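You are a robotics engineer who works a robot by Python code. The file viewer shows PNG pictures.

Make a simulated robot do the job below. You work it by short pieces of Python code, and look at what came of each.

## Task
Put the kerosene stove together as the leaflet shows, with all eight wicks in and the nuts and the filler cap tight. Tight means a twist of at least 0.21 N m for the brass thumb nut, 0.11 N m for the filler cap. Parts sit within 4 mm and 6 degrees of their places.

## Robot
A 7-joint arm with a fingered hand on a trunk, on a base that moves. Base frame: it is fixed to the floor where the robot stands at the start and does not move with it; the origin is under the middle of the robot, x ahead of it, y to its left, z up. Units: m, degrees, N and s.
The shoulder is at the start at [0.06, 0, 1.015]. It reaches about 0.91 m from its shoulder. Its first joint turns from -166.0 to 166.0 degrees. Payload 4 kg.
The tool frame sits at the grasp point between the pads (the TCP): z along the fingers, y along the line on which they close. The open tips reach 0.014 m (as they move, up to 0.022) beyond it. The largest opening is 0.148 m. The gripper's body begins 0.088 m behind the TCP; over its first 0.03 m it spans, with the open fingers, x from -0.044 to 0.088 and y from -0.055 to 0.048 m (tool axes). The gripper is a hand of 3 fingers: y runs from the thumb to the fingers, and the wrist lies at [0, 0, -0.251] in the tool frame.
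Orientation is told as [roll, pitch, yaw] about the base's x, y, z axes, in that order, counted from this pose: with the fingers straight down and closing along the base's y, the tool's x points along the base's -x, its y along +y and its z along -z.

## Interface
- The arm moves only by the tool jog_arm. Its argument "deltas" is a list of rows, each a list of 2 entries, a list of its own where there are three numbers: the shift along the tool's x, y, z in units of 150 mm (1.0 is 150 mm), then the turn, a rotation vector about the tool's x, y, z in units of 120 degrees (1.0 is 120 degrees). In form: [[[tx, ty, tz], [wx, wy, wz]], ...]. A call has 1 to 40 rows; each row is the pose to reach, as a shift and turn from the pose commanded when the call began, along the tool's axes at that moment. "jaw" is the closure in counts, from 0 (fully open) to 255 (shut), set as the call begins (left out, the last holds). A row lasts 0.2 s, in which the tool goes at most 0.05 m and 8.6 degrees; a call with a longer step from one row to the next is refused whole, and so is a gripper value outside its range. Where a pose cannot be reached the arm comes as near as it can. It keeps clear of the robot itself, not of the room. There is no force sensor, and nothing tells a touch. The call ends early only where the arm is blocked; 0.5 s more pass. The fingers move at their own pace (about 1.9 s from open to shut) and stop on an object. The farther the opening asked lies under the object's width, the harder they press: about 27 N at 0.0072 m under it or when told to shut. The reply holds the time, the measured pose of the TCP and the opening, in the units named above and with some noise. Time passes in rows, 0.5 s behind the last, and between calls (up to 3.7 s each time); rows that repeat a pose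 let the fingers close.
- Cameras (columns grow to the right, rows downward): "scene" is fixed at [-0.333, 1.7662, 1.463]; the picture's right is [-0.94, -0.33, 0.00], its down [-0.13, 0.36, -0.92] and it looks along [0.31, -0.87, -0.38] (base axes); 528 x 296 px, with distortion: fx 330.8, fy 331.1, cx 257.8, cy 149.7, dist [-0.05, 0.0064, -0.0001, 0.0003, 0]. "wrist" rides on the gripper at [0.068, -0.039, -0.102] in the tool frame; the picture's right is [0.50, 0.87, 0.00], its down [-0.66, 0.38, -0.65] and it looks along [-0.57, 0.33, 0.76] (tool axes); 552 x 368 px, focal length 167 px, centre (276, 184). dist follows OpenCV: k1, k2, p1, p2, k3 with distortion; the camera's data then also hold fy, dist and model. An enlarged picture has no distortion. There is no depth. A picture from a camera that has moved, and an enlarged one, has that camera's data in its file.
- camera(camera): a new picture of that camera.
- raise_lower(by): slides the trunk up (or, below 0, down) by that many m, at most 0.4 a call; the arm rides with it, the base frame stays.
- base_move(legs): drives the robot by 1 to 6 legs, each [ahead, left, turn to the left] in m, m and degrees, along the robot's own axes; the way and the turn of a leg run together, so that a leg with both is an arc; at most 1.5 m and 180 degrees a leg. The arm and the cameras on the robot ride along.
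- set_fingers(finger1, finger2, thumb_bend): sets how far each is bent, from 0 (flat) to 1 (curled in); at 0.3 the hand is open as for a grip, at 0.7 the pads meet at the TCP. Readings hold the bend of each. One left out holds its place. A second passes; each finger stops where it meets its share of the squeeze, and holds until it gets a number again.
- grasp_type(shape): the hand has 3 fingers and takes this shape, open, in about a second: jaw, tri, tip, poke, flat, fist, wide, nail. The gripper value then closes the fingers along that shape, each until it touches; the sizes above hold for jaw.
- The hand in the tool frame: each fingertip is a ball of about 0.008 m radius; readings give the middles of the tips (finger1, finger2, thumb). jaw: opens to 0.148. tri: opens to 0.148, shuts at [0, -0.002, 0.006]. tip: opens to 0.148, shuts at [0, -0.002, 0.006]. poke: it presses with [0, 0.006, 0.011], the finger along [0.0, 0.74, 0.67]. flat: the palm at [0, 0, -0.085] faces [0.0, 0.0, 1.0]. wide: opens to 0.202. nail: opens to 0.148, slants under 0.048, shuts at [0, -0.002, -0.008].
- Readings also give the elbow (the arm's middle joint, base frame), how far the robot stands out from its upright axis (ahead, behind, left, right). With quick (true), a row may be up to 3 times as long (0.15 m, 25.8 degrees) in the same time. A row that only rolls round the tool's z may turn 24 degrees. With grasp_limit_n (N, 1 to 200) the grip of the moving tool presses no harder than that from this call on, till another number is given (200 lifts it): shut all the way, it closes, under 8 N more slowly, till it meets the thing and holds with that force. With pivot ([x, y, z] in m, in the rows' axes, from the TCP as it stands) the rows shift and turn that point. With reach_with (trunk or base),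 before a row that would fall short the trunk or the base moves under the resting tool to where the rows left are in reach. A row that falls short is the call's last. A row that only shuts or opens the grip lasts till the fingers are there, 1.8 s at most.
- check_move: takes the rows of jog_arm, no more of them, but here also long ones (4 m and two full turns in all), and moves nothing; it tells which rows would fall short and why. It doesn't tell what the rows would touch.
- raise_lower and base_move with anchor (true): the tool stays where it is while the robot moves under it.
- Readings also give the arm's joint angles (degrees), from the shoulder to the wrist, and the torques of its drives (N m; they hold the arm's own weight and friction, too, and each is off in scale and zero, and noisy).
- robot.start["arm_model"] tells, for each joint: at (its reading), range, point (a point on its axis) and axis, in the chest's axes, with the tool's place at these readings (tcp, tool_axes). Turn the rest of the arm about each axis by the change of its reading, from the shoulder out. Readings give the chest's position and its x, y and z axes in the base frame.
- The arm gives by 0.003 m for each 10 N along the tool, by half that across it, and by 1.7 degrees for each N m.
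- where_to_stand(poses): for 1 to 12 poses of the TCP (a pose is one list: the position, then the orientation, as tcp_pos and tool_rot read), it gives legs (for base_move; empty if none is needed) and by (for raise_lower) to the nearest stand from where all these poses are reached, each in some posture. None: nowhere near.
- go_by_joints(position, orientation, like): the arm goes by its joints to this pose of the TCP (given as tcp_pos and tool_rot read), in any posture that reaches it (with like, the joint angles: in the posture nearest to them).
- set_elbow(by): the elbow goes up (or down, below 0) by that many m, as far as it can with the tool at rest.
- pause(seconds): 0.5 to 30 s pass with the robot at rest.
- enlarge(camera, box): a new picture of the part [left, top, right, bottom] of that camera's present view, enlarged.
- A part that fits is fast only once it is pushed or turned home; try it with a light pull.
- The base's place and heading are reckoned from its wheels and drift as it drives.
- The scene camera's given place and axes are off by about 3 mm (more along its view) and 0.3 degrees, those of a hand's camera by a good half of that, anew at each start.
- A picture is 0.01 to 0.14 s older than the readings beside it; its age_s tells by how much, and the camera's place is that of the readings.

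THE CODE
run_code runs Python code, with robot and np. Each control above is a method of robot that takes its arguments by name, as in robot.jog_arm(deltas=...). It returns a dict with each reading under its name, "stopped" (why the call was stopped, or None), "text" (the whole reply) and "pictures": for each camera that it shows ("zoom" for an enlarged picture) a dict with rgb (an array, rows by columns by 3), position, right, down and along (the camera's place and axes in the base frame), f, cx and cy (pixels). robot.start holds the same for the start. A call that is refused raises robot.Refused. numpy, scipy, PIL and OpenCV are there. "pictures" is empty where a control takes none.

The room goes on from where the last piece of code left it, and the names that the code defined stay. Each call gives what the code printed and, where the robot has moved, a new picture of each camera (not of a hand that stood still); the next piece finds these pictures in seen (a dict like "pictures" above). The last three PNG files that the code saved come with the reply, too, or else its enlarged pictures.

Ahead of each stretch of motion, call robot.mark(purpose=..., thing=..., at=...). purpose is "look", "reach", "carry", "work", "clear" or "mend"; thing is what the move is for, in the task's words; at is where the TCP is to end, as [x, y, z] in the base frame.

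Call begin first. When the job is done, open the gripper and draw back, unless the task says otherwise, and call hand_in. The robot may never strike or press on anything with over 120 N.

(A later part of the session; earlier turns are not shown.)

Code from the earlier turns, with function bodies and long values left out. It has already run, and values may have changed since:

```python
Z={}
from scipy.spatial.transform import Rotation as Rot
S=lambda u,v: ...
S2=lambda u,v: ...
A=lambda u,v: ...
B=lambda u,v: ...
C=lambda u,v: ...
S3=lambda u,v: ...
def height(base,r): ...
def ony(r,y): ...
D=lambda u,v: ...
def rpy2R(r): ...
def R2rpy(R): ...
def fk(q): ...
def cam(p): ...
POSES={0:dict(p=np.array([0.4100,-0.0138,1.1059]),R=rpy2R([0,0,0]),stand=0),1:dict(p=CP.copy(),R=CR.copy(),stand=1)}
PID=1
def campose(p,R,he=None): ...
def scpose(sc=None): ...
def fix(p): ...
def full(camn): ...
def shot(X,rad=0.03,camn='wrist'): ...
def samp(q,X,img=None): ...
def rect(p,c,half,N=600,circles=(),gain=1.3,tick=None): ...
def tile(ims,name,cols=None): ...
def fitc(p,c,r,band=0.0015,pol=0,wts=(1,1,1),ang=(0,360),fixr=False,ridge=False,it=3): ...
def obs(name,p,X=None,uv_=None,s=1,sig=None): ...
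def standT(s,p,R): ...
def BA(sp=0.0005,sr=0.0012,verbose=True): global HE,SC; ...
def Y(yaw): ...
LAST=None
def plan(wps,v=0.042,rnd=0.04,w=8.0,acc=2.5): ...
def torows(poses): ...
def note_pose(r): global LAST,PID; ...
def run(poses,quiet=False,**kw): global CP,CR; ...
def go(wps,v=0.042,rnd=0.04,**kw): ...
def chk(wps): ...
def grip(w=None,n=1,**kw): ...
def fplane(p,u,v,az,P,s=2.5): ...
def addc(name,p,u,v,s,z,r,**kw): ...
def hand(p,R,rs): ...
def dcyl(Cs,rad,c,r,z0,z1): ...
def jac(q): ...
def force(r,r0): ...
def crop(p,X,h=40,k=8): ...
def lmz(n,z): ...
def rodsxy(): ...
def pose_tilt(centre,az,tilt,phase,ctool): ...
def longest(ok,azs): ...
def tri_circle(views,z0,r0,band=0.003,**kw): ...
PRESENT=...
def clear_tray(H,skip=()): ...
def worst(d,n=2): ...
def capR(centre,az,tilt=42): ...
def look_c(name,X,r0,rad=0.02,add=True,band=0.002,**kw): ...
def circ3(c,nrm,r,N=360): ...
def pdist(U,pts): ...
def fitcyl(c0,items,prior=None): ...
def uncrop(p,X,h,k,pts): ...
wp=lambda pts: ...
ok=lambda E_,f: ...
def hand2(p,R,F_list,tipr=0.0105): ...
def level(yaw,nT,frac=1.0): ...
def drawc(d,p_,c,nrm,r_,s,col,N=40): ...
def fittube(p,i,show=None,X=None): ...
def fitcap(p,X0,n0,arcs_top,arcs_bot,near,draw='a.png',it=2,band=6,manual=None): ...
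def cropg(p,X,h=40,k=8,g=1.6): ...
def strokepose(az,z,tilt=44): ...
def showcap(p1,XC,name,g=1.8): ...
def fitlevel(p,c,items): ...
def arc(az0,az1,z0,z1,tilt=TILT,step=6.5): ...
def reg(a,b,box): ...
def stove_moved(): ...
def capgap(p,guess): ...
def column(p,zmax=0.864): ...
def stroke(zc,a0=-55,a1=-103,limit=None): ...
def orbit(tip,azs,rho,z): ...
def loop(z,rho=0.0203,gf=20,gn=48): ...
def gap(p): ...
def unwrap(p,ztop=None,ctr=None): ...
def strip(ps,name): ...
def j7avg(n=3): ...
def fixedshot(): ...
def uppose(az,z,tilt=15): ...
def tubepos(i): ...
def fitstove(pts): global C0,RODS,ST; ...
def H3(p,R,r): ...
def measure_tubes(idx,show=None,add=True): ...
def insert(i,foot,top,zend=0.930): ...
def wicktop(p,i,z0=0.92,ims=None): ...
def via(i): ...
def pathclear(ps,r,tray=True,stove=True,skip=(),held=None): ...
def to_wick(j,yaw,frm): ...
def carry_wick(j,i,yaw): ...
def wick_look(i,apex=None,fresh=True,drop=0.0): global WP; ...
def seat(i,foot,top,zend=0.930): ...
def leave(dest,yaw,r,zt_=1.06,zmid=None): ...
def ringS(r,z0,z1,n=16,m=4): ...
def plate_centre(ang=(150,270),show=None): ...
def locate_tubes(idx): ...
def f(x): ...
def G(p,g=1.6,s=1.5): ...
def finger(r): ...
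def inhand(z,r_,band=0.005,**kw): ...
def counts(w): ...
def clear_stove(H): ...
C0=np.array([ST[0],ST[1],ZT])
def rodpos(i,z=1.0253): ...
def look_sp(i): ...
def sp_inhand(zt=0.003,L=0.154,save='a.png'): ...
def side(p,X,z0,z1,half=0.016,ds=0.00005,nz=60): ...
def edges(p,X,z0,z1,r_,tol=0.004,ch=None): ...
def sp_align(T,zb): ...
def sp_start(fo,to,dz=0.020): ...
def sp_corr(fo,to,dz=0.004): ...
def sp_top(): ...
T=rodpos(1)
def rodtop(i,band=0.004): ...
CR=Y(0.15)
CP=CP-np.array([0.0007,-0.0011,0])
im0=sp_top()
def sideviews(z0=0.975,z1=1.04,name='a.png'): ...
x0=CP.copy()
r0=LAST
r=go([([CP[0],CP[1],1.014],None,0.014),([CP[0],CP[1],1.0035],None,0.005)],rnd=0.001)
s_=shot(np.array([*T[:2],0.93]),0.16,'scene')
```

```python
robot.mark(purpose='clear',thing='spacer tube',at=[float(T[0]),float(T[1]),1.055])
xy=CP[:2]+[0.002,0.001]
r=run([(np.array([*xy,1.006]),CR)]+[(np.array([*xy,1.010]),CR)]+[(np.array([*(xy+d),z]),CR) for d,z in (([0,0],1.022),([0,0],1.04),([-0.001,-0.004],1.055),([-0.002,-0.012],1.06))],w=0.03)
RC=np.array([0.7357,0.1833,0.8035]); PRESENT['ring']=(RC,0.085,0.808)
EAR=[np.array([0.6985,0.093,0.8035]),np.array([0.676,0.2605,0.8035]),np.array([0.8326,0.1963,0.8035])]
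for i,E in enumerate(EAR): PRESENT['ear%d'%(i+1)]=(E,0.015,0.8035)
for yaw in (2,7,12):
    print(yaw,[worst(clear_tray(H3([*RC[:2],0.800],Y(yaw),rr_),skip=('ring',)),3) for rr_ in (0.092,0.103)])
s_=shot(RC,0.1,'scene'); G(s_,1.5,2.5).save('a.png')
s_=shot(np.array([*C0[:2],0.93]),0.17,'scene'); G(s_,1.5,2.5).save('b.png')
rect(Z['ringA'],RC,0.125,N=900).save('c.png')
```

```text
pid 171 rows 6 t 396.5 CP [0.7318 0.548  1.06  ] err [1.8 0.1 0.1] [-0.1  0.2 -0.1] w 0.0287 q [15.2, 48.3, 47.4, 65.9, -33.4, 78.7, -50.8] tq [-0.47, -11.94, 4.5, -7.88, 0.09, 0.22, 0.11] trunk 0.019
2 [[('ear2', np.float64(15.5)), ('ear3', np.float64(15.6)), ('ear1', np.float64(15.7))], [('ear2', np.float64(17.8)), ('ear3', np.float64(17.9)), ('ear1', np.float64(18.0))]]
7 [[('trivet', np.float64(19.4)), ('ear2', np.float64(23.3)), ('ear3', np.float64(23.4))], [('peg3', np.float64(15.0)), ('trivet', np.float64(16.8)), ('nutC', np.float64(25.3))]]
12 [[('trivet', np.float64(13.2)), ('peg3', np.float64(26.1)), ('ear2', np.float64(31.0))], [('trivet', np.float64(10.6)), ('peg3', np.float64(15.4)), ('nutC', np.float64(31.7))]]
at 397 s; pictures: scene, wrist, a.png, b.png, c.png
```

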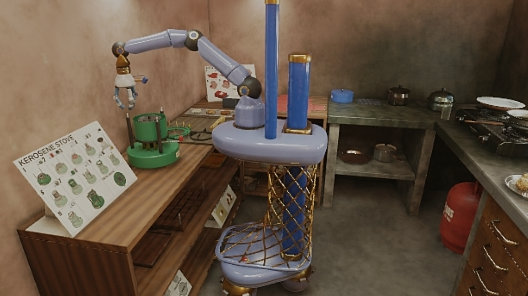

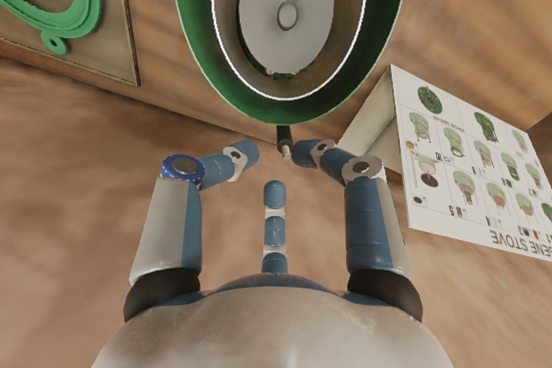

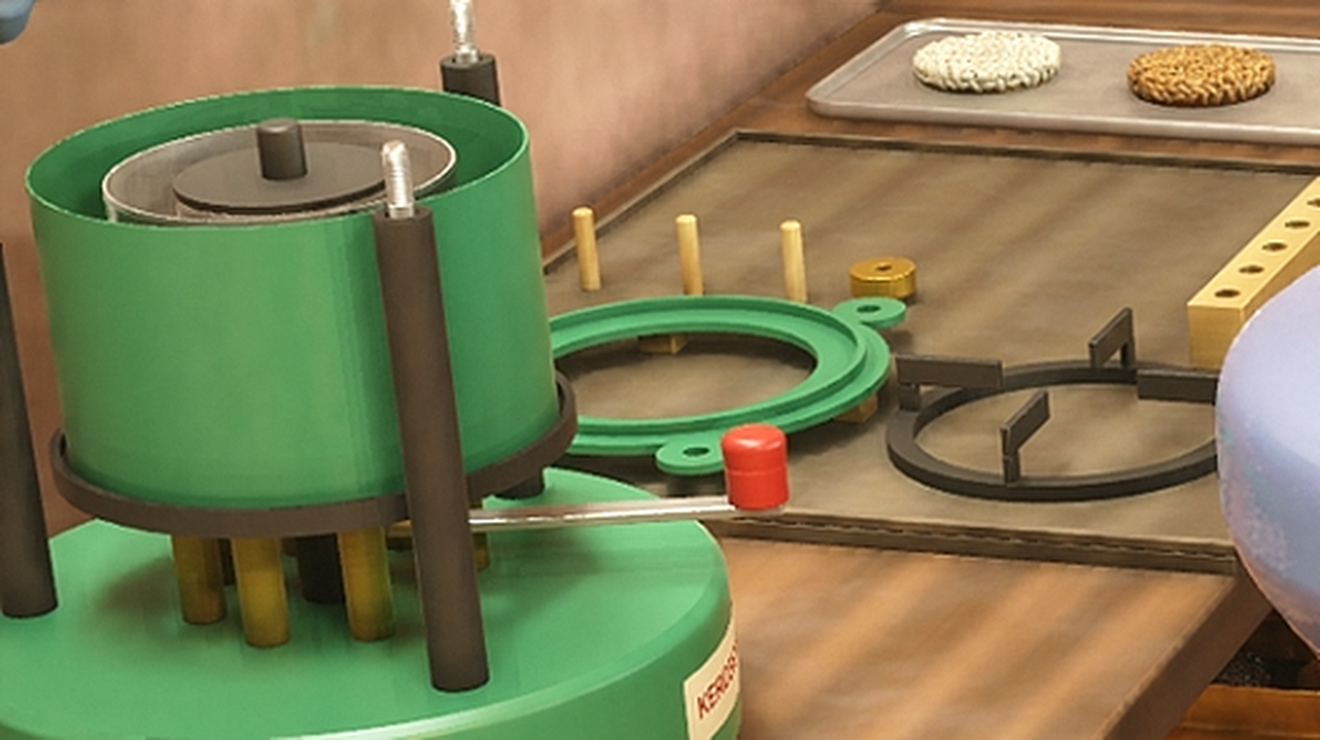

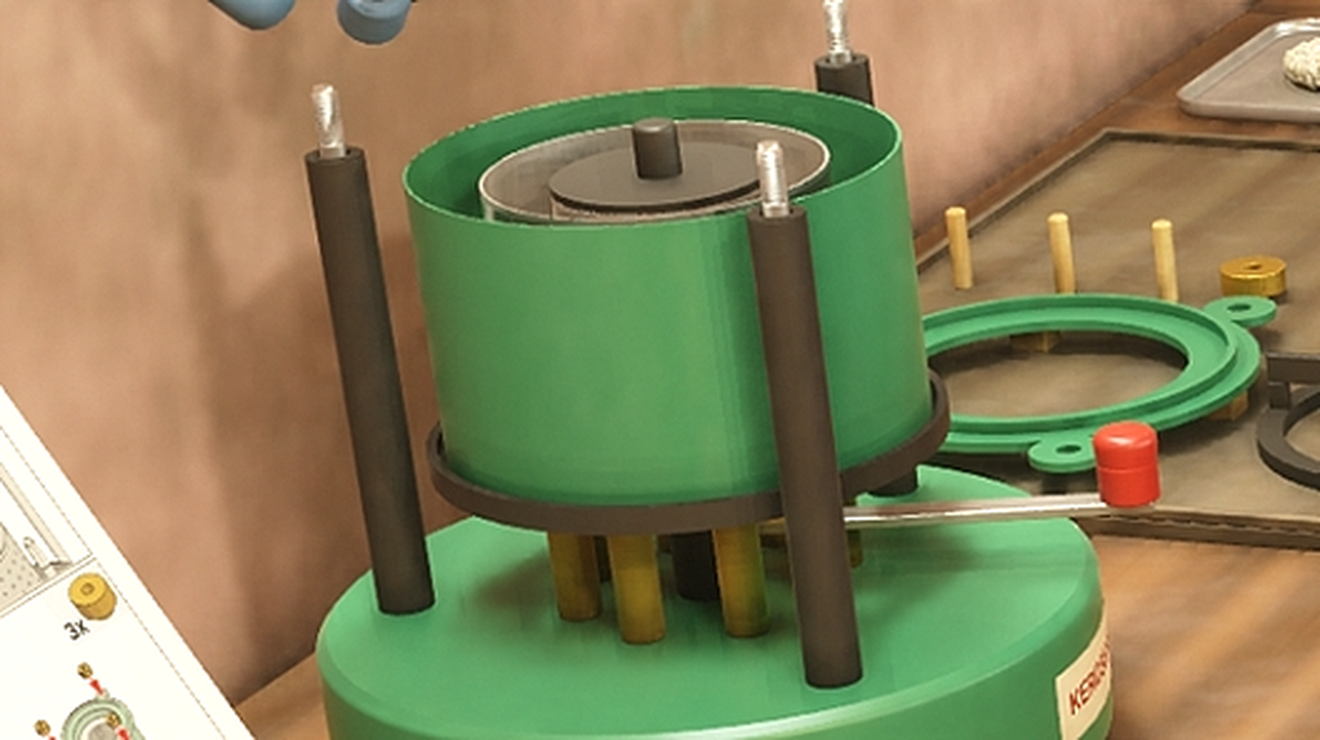

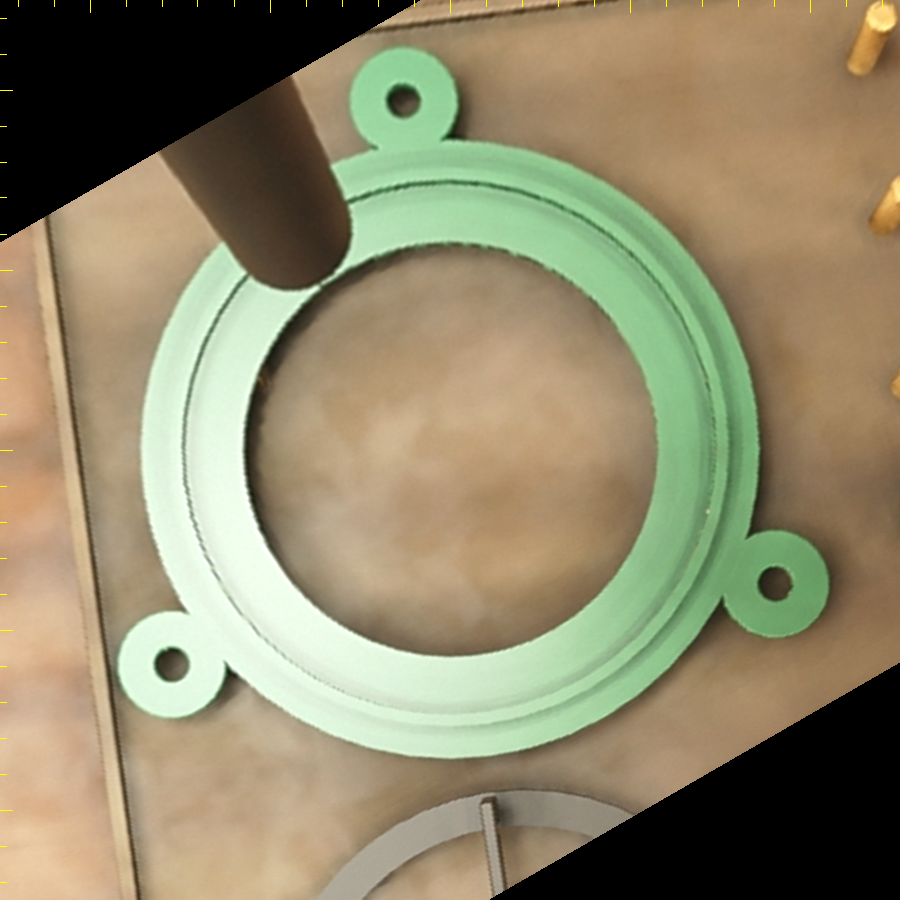

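```python
wps=[([0.71,0.33,1.06],Y(3)),([RC[0],RC[1]+0.01,0.95],Y(7)),([RC[0],RC[1],0.845],None,0.025)]
ps=plan(wps,rnd=0.06); t=chk(wps); print(len(ps),[pathclear(ps[i:i+2],0.103,held=ringS(0.001,-0.05,-0.05)) for i in range(len(ps)-1)],t[:200])
assert 'every row' in t
robot.mark(purpose='reach',thing='top ring',at=[float(RC[0]),float(RC[1]),0.8])
r=run(ps,jaw=16); print(r['fingertips'])
def ears(guess,z,band=0.003,show='a.png'):
    out=[];ims=[]
    for E in guess:
        E=np.array([E[0],E[1],z]); p=shot(E,0.016)
        try:
            c,rr,e,n=fitc(p,E,0.0049,band=band,pol=1,wts=(-0.5,1,0)); c2,r2,e2,n2=fitc(p,c,0.0149,band=0.0015,pol=-1,wts=(-0.5,1,0)); print(np.round(c,4),round(rr,5),n,np.round(c2,4),round(r2,5),n2)
        except Exception as ex: c=E;rr=0.005;c2=E;r2=0.015; print('fail')
        out.append(c); ims.append(rect(p,E,0.019,N=540,circles=[(*c[:2],rr),(*c2[:2],r2)],gain=1.1,tick=0.001))
    tile(ims,show); out=np.array(out); c=out.mean(0); print('centre',c,'r',np.linalg.norm(out-c,axis=1),'az',np.degrees(np.arctan2(*(out-c)[:,1::-1].T))); return out
E_=ears(EAR,0.8035)
p=shot(RC,0.09); print(fitc(p,RC,0.0575,band=0.003,pol=1,wts=(-1,1,0)),fitc(p,RC,0.086,band=0.003,pol=-1,wts=(-1,1,0)))
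Z['trivh']=shot([0.5694,0.162,0.793],0.08)
```

```text
16 [(5.4, 'wall'), (15.7, 'wall'), (26.1, 'wall'), (32.1, 'rods'), (29.1, 'rods'), (35.3, 'rods'), (57.7, 'rods'), (59.4, 'wall'), (59.1, 'wall'), (59.2, 'wall'), (59.6, 'wall'), (59.6, 'wall'), (50.7, 'peg3'), (30.1, 'peg3'), (24.1, 'peg3')] every row is in reach
fingertips at the last pose, as now bent (base frame): [[0.714, 0.192, 0.84], [0.754, 0.196, 0.84], [0.739, 0.159, 0.84]]
pid 172 rows 16 t 400.3 CP [0.7357 0.1833 0.845 ] err [ 1.  -1.2 -0.5] [-0.1 -0.   0. ] w 0.1888 q [49.5, 65.8, 39.8, 72.0, -44.1, 57.3, -91.2] tq [0.23, -13.84, 4.64, -5.67, 0.13, 0.03, 0.08] trunk 0.019
[[0.0886, 0.0509, -0.0067], [-0.0885, 0.0521, -0.0068], [0.0, -0.1027, -0.0085]]
[0.6982 0.0925 0.8035] 0.00431 97 [0.6981 0.0922 0.8035] 0.01511 65
[0.6761 0.2592 0.8035] 0.00491 120 [0.676  0.2592 0.8035] 0.01489 98
[0.8322 0.195  0.8035] 0.0049 120 [0.8322 0.195  0.8035] 0.01483 93
centre [0.7355 0.1822 0.8035] r [0.0972 0.0972 0.0976] az [-112.5864  127.6789    7.513 ]
(array([0.7356, 0.1818, 0.8035]), np.float64(0.05738684166279615), 0.12343410200084046, 79) (array([0.7356, 0.182 , 0.8035]), np.float64(0.0854500785374995), 0.11128490159011128, 88)
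at 400 s; pictures: scene, wrist, a.png
```

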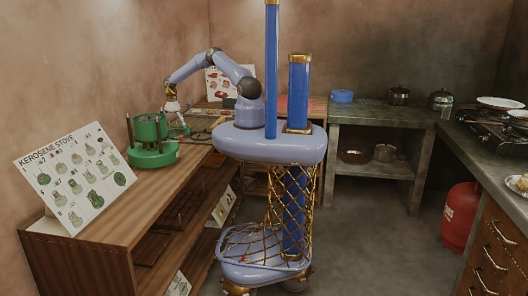

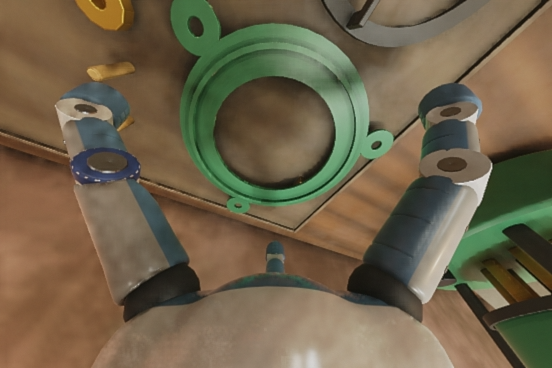

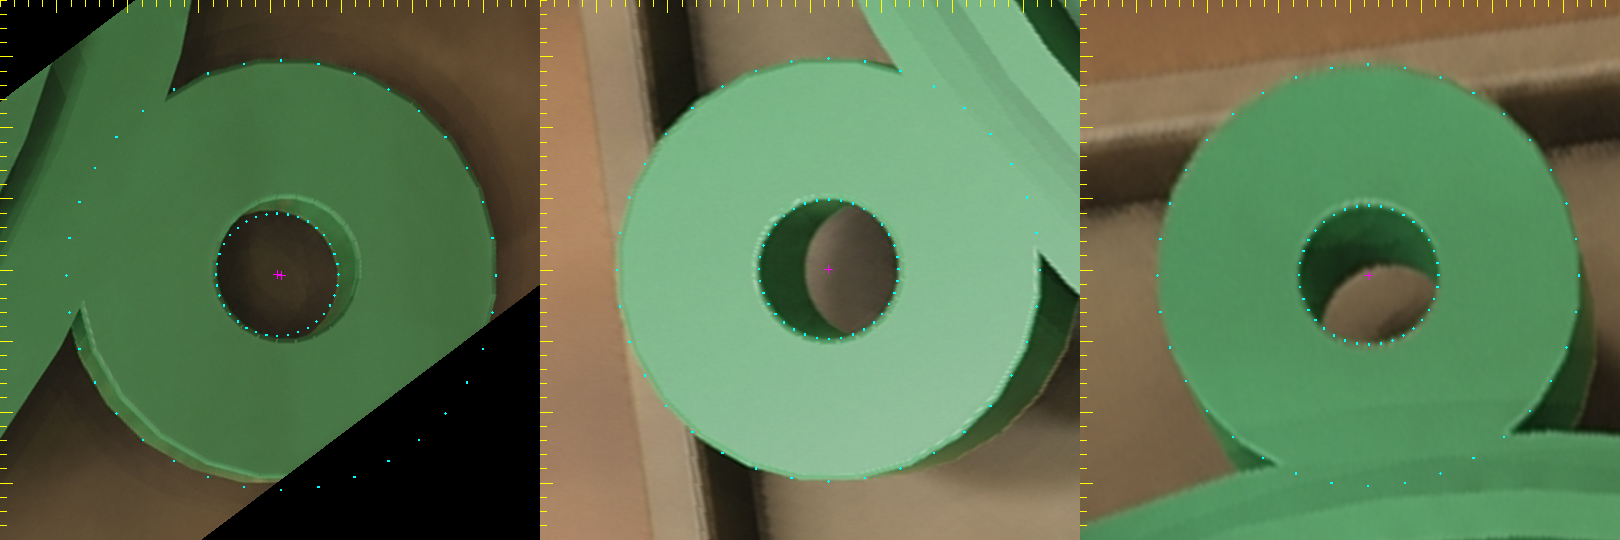

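```python
r0=LAST
r=go([([0.7358,0.1822,0.7992],None,0.014)]); print(force(r,r0))
r0=LAST
r=grip(jaw=255,grasp_limit_n=16); print(r['fingertips'],r['bend'],force(r,r0))
E_=ears(E_,0.8028)
```

```text
pid 173 rows 5 t 402.2 CP [0.7358 0.1822 0.7992] err [ 0.7 -0.6 -0.3] [-0.2 -0.   0. ] w 0.1888 q [48.2, 70.6, 37.4, 70.2, -45.5, 53.7, -91.0] tq [0.03, -13.87, 4.54, -5.38, 0.15, 0.08, 0.05] trunk 0.019
[ 0.215  -0.1701  0.2025]
pid 174 rows 1 t 403.5 CP [0.7358 0.1822 0.7992] err [-0.2 -0.7  0.5] [-0.1 -0.  -0.1] w 0.1697 q [48.3, 70.5, 37.5, 70.2, -45.4, 53.8, -91.0] tq [-0.01, -12.74, 4.09, -5.42, 0.08, 0.13, -0.07] trunk 0.019
[[0.0795, 0.0466, -0.0001], [-0.0801, 0.0449, 0.0009], [-0.0001, -0.0906, 0.0009]] [0.22, 0.22, 0.15] [0.0868 0.274  1.6115]
[0.6988 0.092  0.8028] 0.00402 84 [0.6987 0.0915 0.8028] 0.01522 52
[0.6756 0.2573 0.8028] 0.00489 40 [0.6751 0.2578 0.8028] 0.01516 46
[0.8314 0.1948 0.8028] 0.00487 120 [0.8315 0.1948 0.8028] 0.0148 95
centre [0.7353 0.1814 0.8028] r [0.0965 0.0966 0.0971] az [-112.2036  128.1576    7.935 ]
at 404 s; pictures: scene, wrist, a.png
```

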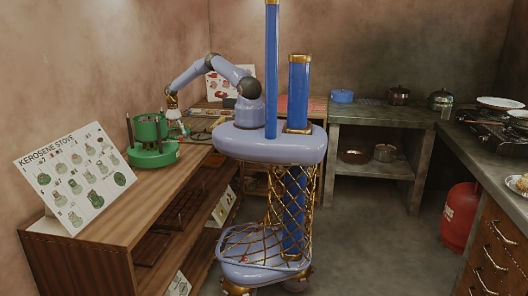

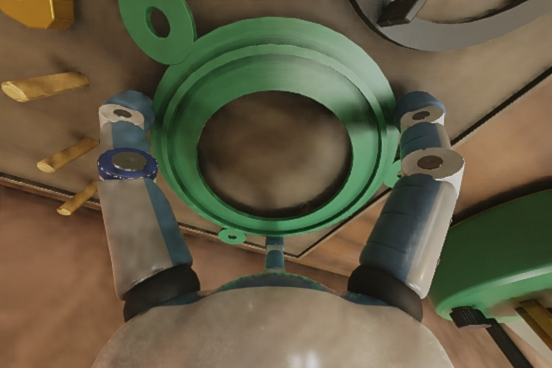

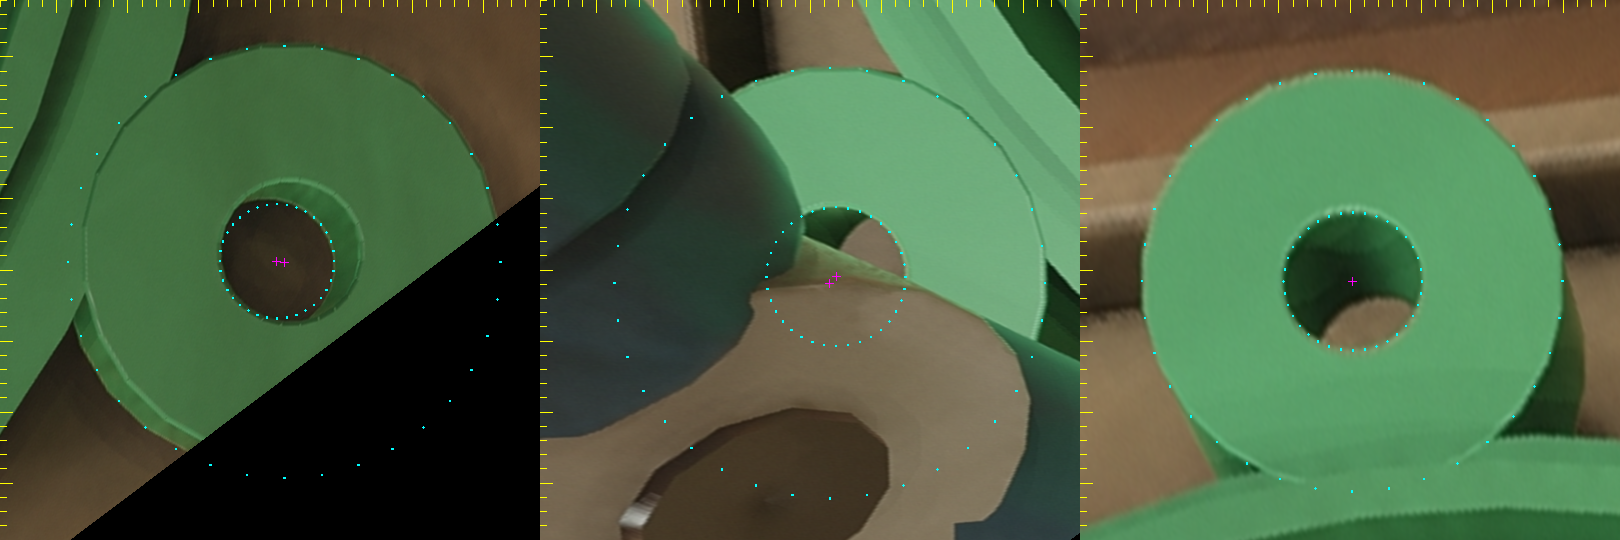

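```python
for k in ('ring','ear1','ear2','ear3'): PRESENT.pop(k)
robot.mark(purpose='carry',thing='top ring',at=[float(C0[0]),float(C0[1]),1.004])
def ring_inhand(dz=0.0025):
    p=shot(CP+[0,0,dz],0.09); q=fix(p); o=q['position']
    c,rr,e,n=fitc(p,CP+[0,0,dz],0.0576,band=0.003,pol=0,wts=(-1,1,0)); print('inner',np.round((c-CP)*1e3,2),round(rr,5),round(e,2),n); return p
p0=ring_inhand()
r=go([([CP[0],CP[1],0.84],None,0.014)]); print(r['fingertips'])
p1=ring_inhand()
tile([G(p0,1.5,1.5),G(p1,1.5,1.5)],'a.png')
```

```text
inner [ 0.31 -0.81  2.5 ] 0.05773 0.11 73
pid 175 rows 5 t 405.0 CP [0.7358 0.1822 0.84  ] err [-0.1 -1.3  0. ] [-0.2 -0.  -0. ] w 0.1192 q [50.0, 66.7, 40.4, 72.0, -45.3, 57.1, -90.9] tq [0.15, -13.87, 4.89, -6.38, 0.16, 0.18, 0.02] trunk 0.019
[[0.0612, 0.0355, 0.007], [-0.0607, 0.0349, 0.0072], [0.0007, -0.0694, 0.0069]]
inner [ 0.72 -0.71  2.5 ] 0.05922 0.49 14
at 405 s; pictures: scene, wrist, a.png
```

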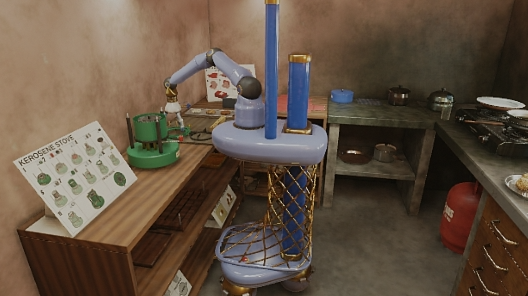

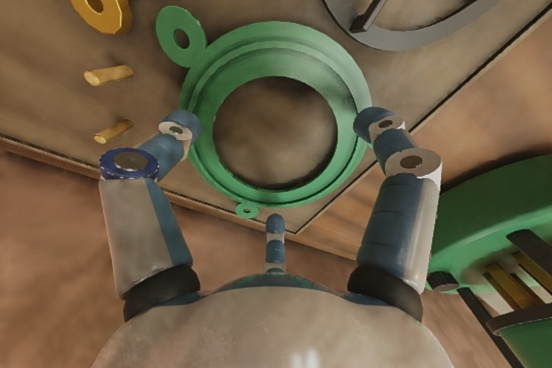

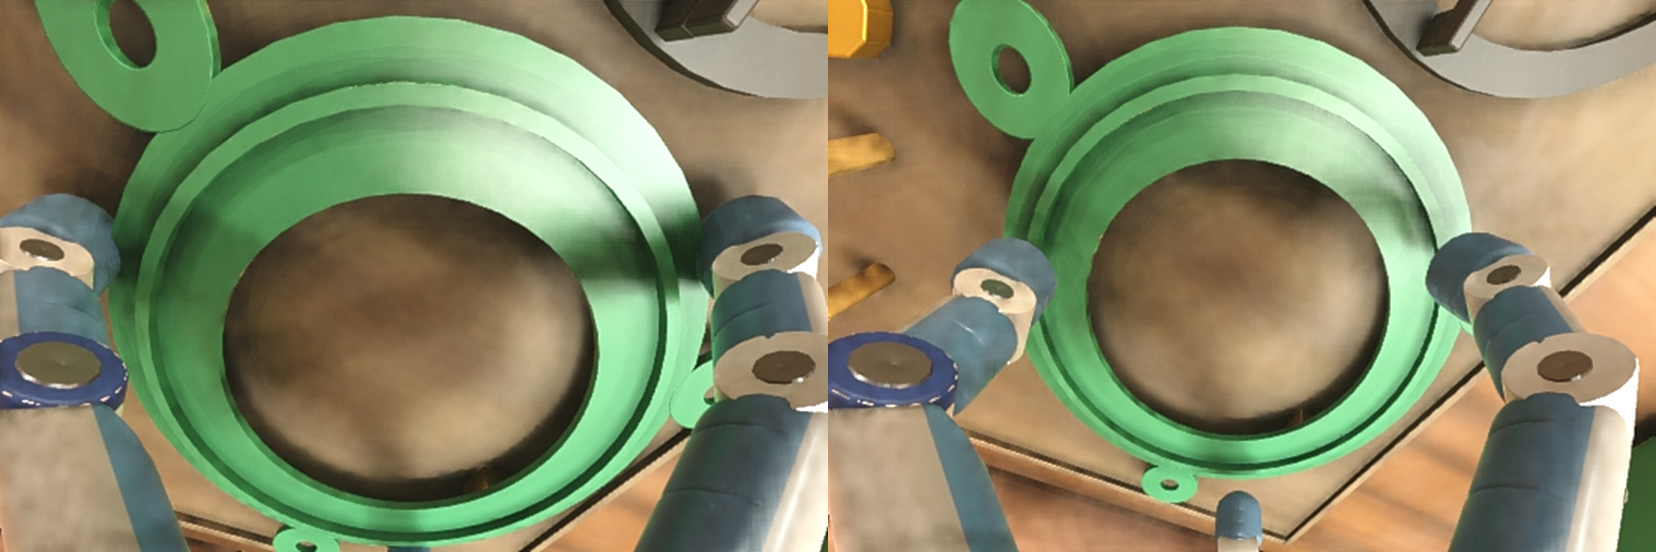

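```python
p=shot(RC,0.09); print(fitc(p,[*RC[:2],0.8028],0.0577,band=0.004,pol=1,wts=(-1,1,0)),fitc(p,[*RC[:2],0.8028],0.086,band=0.004,pol=-1,wts=(-1,1,0)))
rect(p,[*RC[:2],0.8028],0.125,N=900,circles=[(0.7361,0.1814,0.0577),(0.7361,0.1814,0.086)]+[(*E[:2],0.005) for E in E_]).save('b.png')
E2=ears(E_,0.8028,band=0.004)
s_=shot(RC+[0,0,0.03],0.1,'scene'); G(s_,1.5,2.5).save('c.png')
for k in (172,173,174,175): print(k,POSES[k]['r']['joint torques'],POSES[k]['r']['width'])
```

```text
(array([0.7347, 0.1809, 0.8028]), np.float64(0.057411105996174425), 0.09642345794739354, 62) (array([0.7347, 0.1812, 0.8028]), np.float64(0.08551770595519764), 0.08506010227506827, 75)
[0.7092 0.0872 0.8028] 0.01461 54 [0.7088 0.0871 0.8028] 0.01471 86
[0.6744 0.2547 0.8028] 0.00506 32 [0.674  0.2547 0.8028] 0.01449 35
[0.8322 0.1971 0.8028] 0.00368 35 [0.8331 0.1976 0.8028] 0.01575 32
centre [0.7386 0.1797 0.8028] r [0.0971 0.0988 0.0952] az [-107.637   130.5544   10.5589]
172 [0.23, -13.84, 4.64, -5.67, 0.13, 0.03, 0.08] 0.1888
173 [0.03, -13.87, 4.54, -5.38, 0.15, 0.08, 0.05] 0.1888
174 [-0.01, -12.74, 4.09, -5.42, 0.08, 0.13, -0.07] 0.1697
175 [0.15, -13.87, 4.89, -6.38, 0.16, 0.18, 0.02] 0.1192
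at 409 s; pictures: b.png, a.png, c.png
```

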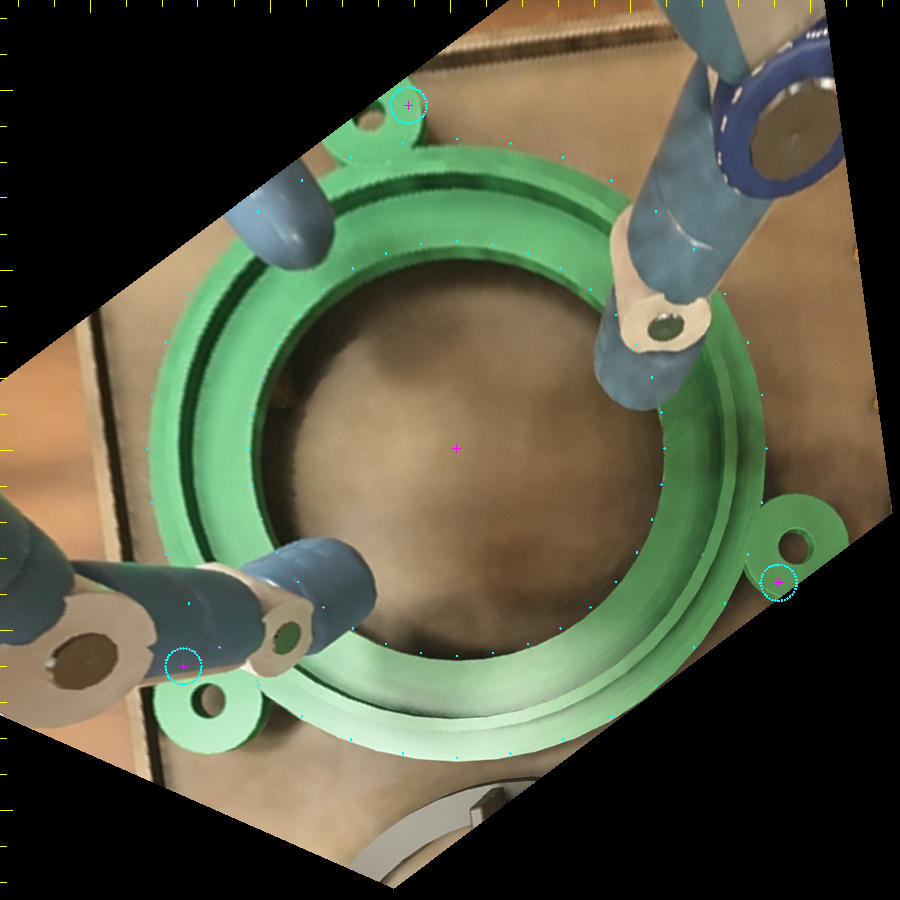

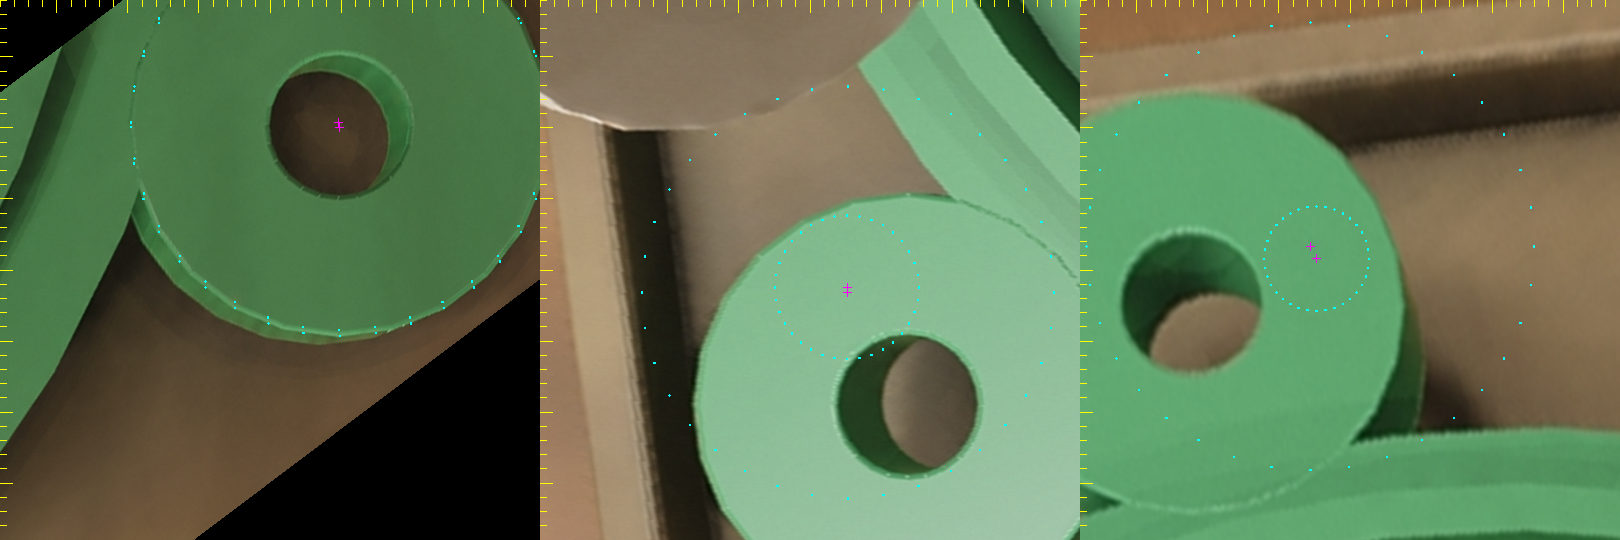

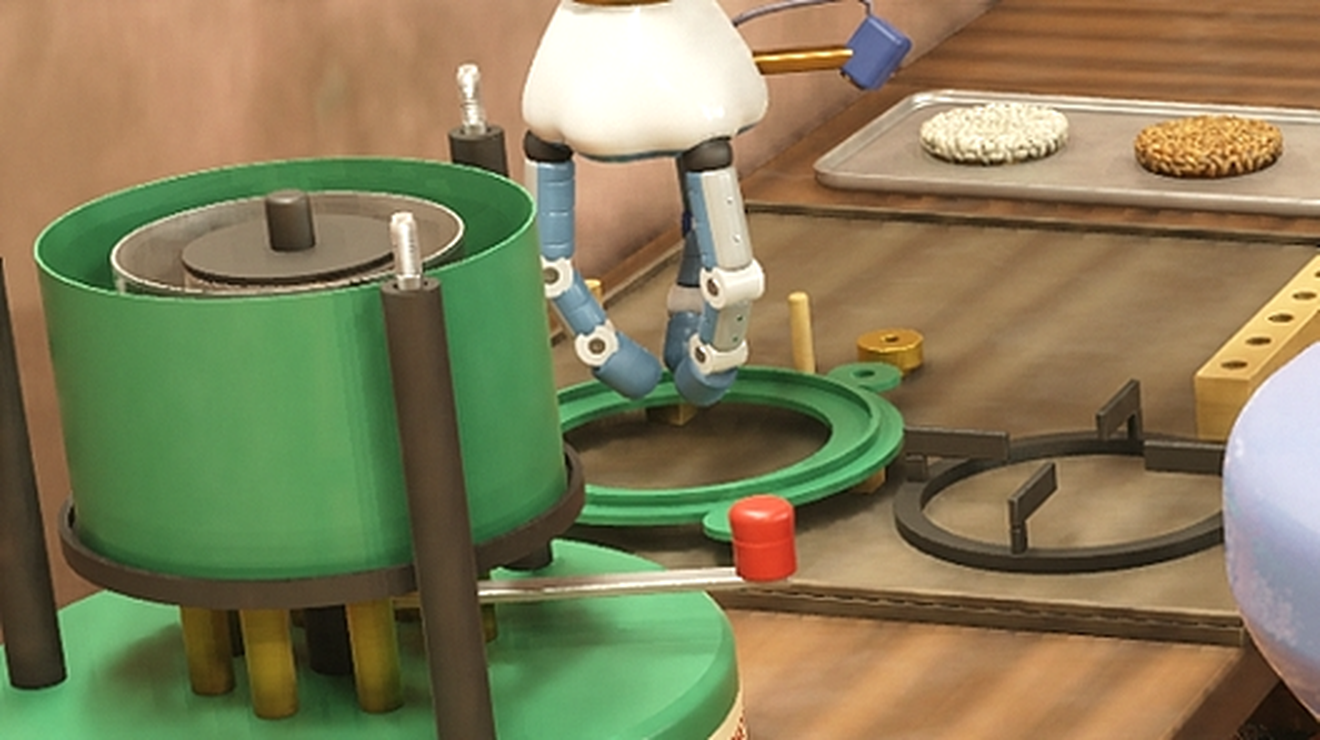

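```python
RC=np.array([0.7347,0.1811,0.8028])
g=[RC+0.0977*np.array([np.cos(a),np.sin(a),0]) for a in np.radians([254.6,134.6,14.6])]
E_=ears(g,0.8028,band=0.002)
E2=E_[1]; az=np.degrees(np.arctan2(*(E2-RC)[1::-1])); print(E2,az)
yw=az-90
robot.mark(purpose='mend',thing='top ring',at=[float(E2[0]),float(E2[1]),0.807])
print(chk([([E2[0],E2[1],0.835],Y(yw))])[:40])
r=go([([E2[0],E2[1],0.835],Y(yw),0.03)],w=0.042,grasp_limit_n=22); print(r['fingertips'],r['bend'])
r=robot.set_fingers(thumb_bend=0.445); note_pose(r); print(r['fingertips'],r['bend'],r['shape'])
p=shot(E2,0.05); c,rr,e,n=fitc(p,E2,0.0049,band=0.003,pol=1,wts=(-0.5,1,0)); print(c,rr,n)
p2=shot(RC,0.09); ci,ri,e,n=fitc(p2,RC,0.0577,band=0.003,pol=1,wts=(-1,1,0)); print(ci,ri,n)
tips=[CP+CR@np.array(t) for t in r['fingertips']]
rect(p,E2,0.06,N=900,circles=[(*c[:2],rr),(*ci[:2],ri)]+[(*t[:2],0.008) for t in tips]).save('b.png')
```

```text
[0.7084 0.0879 0.8028] 0.00419 92 [0.7085 0.0876 0.8028] 0.01514 76
[0.6661 0.2505 0.8028] 0.00491 120 [0.6661 0.2505 0.8028] 0.0149 97
[0.8291 0.2059 0.8028] 0.00491 119 [0.8291 0.2059 0.8028] 0.01488 96
centre [0.7345 0.1814 0.8028] r [0.0971 0.0972 0.0977] az [-105.6164  134.728    14.5308]
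[0.6661 0.2505 0.8028] 134.67090180487466
every row is in reach
fingertips at the 
pid 176 rows 7 t 411.1 CP [0.6661 0.2505 0.835 ] err [-0.3 -1.   1.4] [-0.2 -0.1  0.1] w 0.0413 q [54.4, 58.9, 44.5, 97.2, -54.3, 47.9, -110.4] tq [0.27, -11.44, 5.0, -5.01, 0.2, 0.17, 0.02] trunk 0.019
[[0.0244, 0.0137, 0.0063], [-0.0252, 0.0139, 0.0054], [0.0, -0.0288, 0.0059]] [0.59, 0.59, 0.59]
[[0.0244, 0.0137, 0.0063], [-0.0252, 0.0139, 0.0054], [0.001, -0.0561, 0.0059]] [0.59, 0.59, 0.45] fingers
[0.6659 0.2504 0.8028] 0.004899963946411974 120
[0.7343 0.181  0.8028] 0.05714581302062049 51
at 412 s; pictures: scene, wrist, a.png, b.png
```

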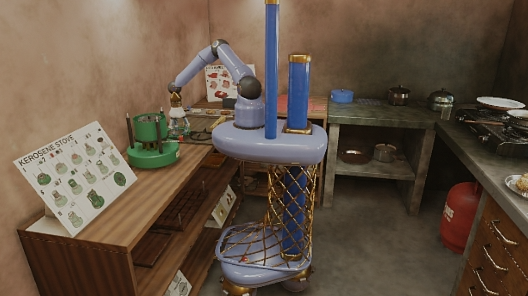

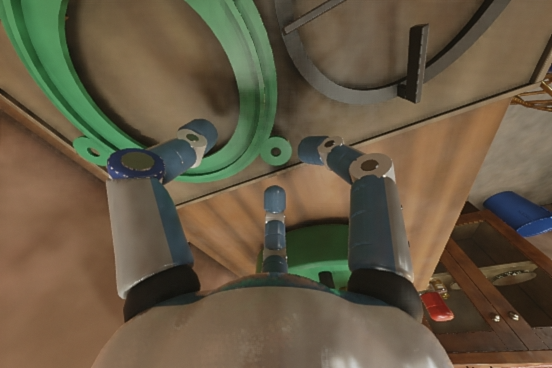

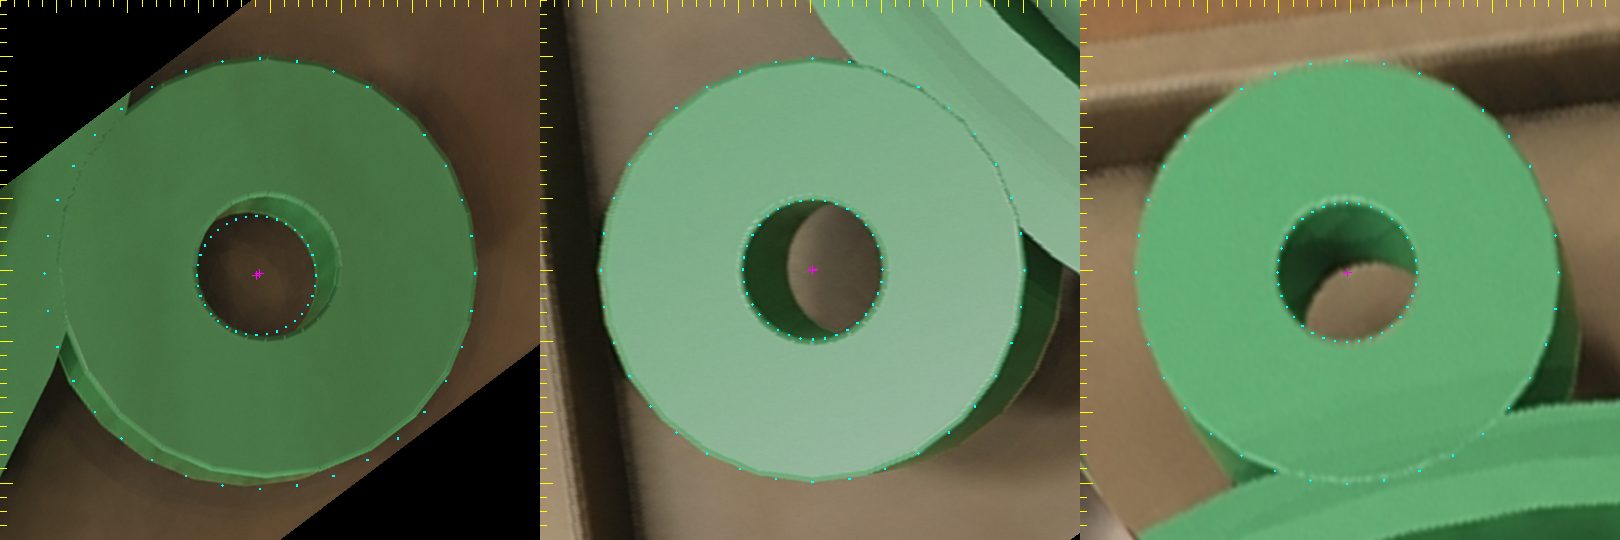

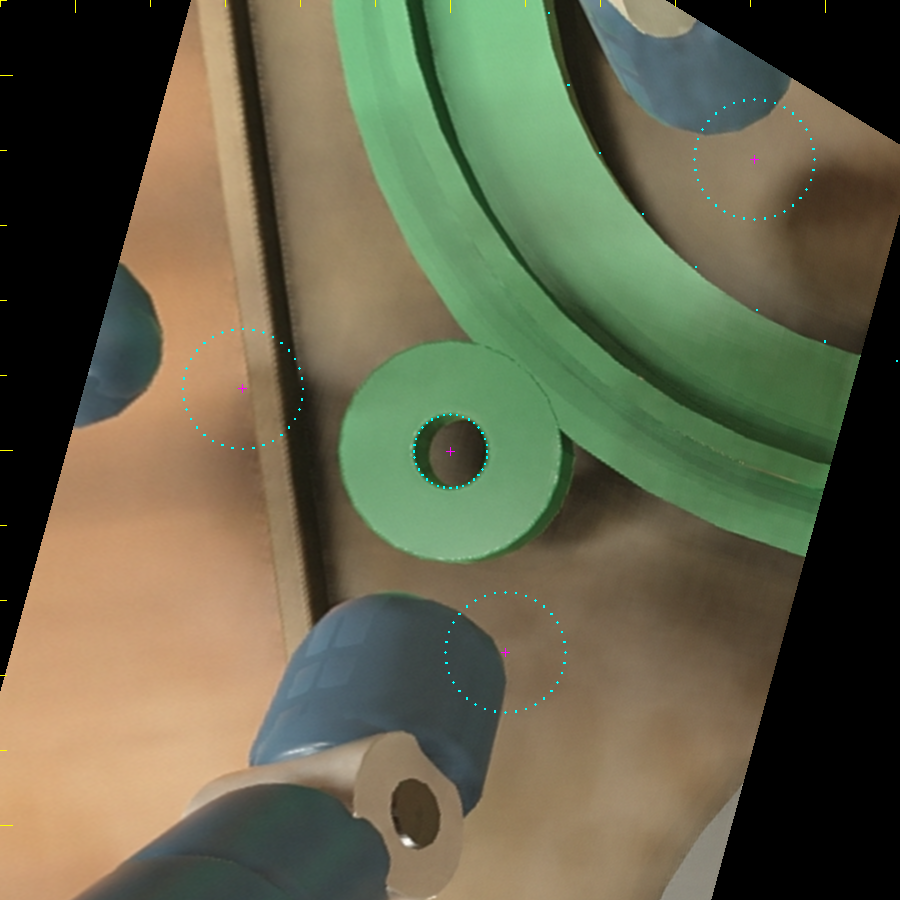

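```python
def tiltR(azd,deg):
    d=np.array([np.cos(np.radians(azd)),np.sin(np.radians(azd)),0]); return Rot.from_rotvec(np.cross([0,0,1],d)*np.radians(deg)).as_matrix()
r0=LAST
r=go([([0.6659,0.2504,0.8058],tiltR(az+180,1.5)@Y(yw),0.01)]); print(force(r,r0),r['fingertips'])
p=shot(E2,0.02); c,rr,e,n=fitc(p,[*E2[:2],0.802],0.0149,band=0.003,pol=-1,wts=(-0.5,1,0)); print(c,rr,n)
r0=LAST
r=robot.set_fingers(finger1=0.66,finger2=0.66,thumb_bend=0.53); note_pose(r); print(r['fingertips'],r['bend'],force(r,r0),np.array(r['tcp_pos'])-CP)
p=shot(E2,0.02); c,rr,e,n=fitc(p,[*E2[:2],0.802],0.0049,band=0.003,pol=1,wts=(-0.5,1,0)); print(c,rr,n)
p=shot(E2+[0.015,-0.015,0],0.045); G(p,1.5,2.2).save('a.png')
```

```text
pid 178 rows 5 t 413.4 CP [0.6659 0.2504 0.8058] err [ 0.3 -1.7  0. ] [-0.4 -0.1  0. ] w 0.0595 q [53.2, 63.0, 42.6, 94.7, -55.1, 46.9, -111.0] tq [-0.12, -11.75, 5.04, -4.28, 0.19, 0.05, 0.06] trunk 0.019
[ 0.002  -0.37    0.8784] [[0.0244, 0.0137, 0.0063], [-0.0252, 0.0139, 0.0054], [0.001, -0.0561, 0.0059]]
[0.6657 0.2515 0.802 ] 0.014997515035310178 97
[[0.0052, 0.0028, 0.0017], [-0.011, 0.0059, 0.0057], [0.0002, -0.0304, 0.0045]] [0.72, 0.67, 0.56] [ 0.2782 -0.2107 -1.9266] [ 0.0004 -0.0018 -0.0004]
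[0.6677 0.2474 0.802 ] 0.008513867549344337 25
at 415 s; pictures: scene, wrist, a.png
```

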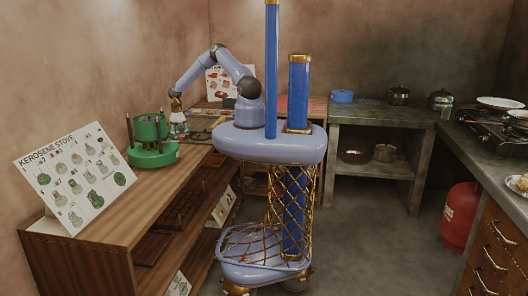

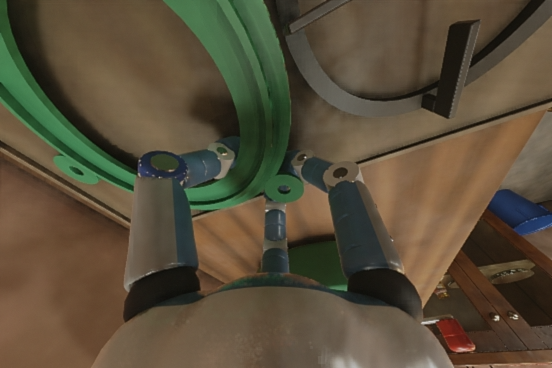

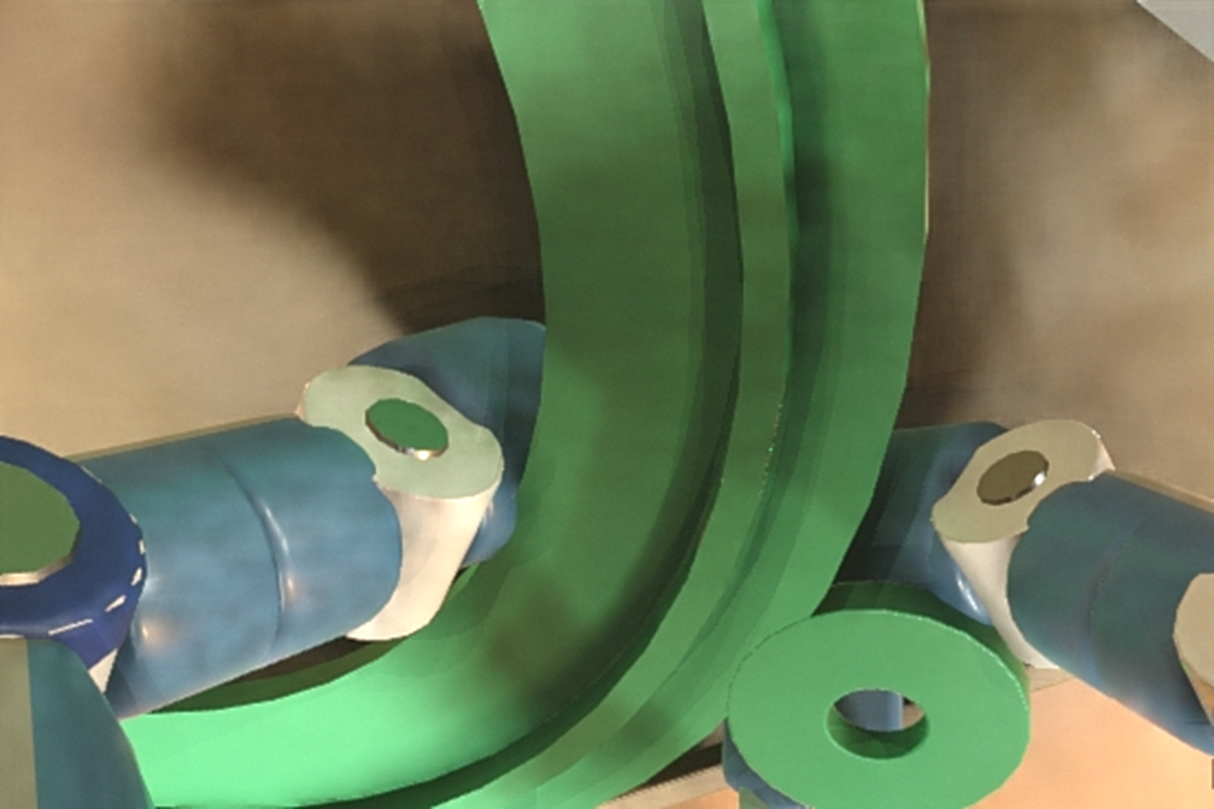

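```python
s_=shot(RC+[-0.03,0.03,0.015],0.06,'scene'); G(s_,1.6,2.5).save('b.png')
p=robot.camera(camera='wrist')['pictures']['wrist']; p['pid']=PID; G(p,1.6,2.5).save('a.png')
print(LAST['text'])
```

```text
clock: 414.5
tcp_pos: [0.6663, 0.2486, 0.8054]
tool_rot: [1.2, 0.2, 44.7]
width: 0.0195
shape: fingers
bend: [0.72, 0.67, 0.56]
fingertips: [[0.0052, 0.0028, 0.0017], [-0.011, 0.0059, 0.0057], [0.0002, -0.0304, 0.0045]]
joint angles: [53.1, 63.0, 42.6, 94.7, -55.1, 46.9, -111.0]
joint torques: [-0.33, -12.68, 5.4, -4.33, 0.24, 0.1, 0.12]
elbow: [0.4328, 0.171, 1.2666]
trunk travel left (down, up): [-0.571, 0.019]
robot x, y, heading: [0.1334, 0.3651, 8.8]
stands out: [0.566, 0.328, 0.335, 0.31]
chest position: [0.1329, 0.3607, 1.1355]
chest axes: [[0.988, 0.1545, -0.0002], [-0.1545, 0.988, 0.0001], [0.0002, -0.0001, 1.0]]
at 415 s; pictures: b.png, a.png
```

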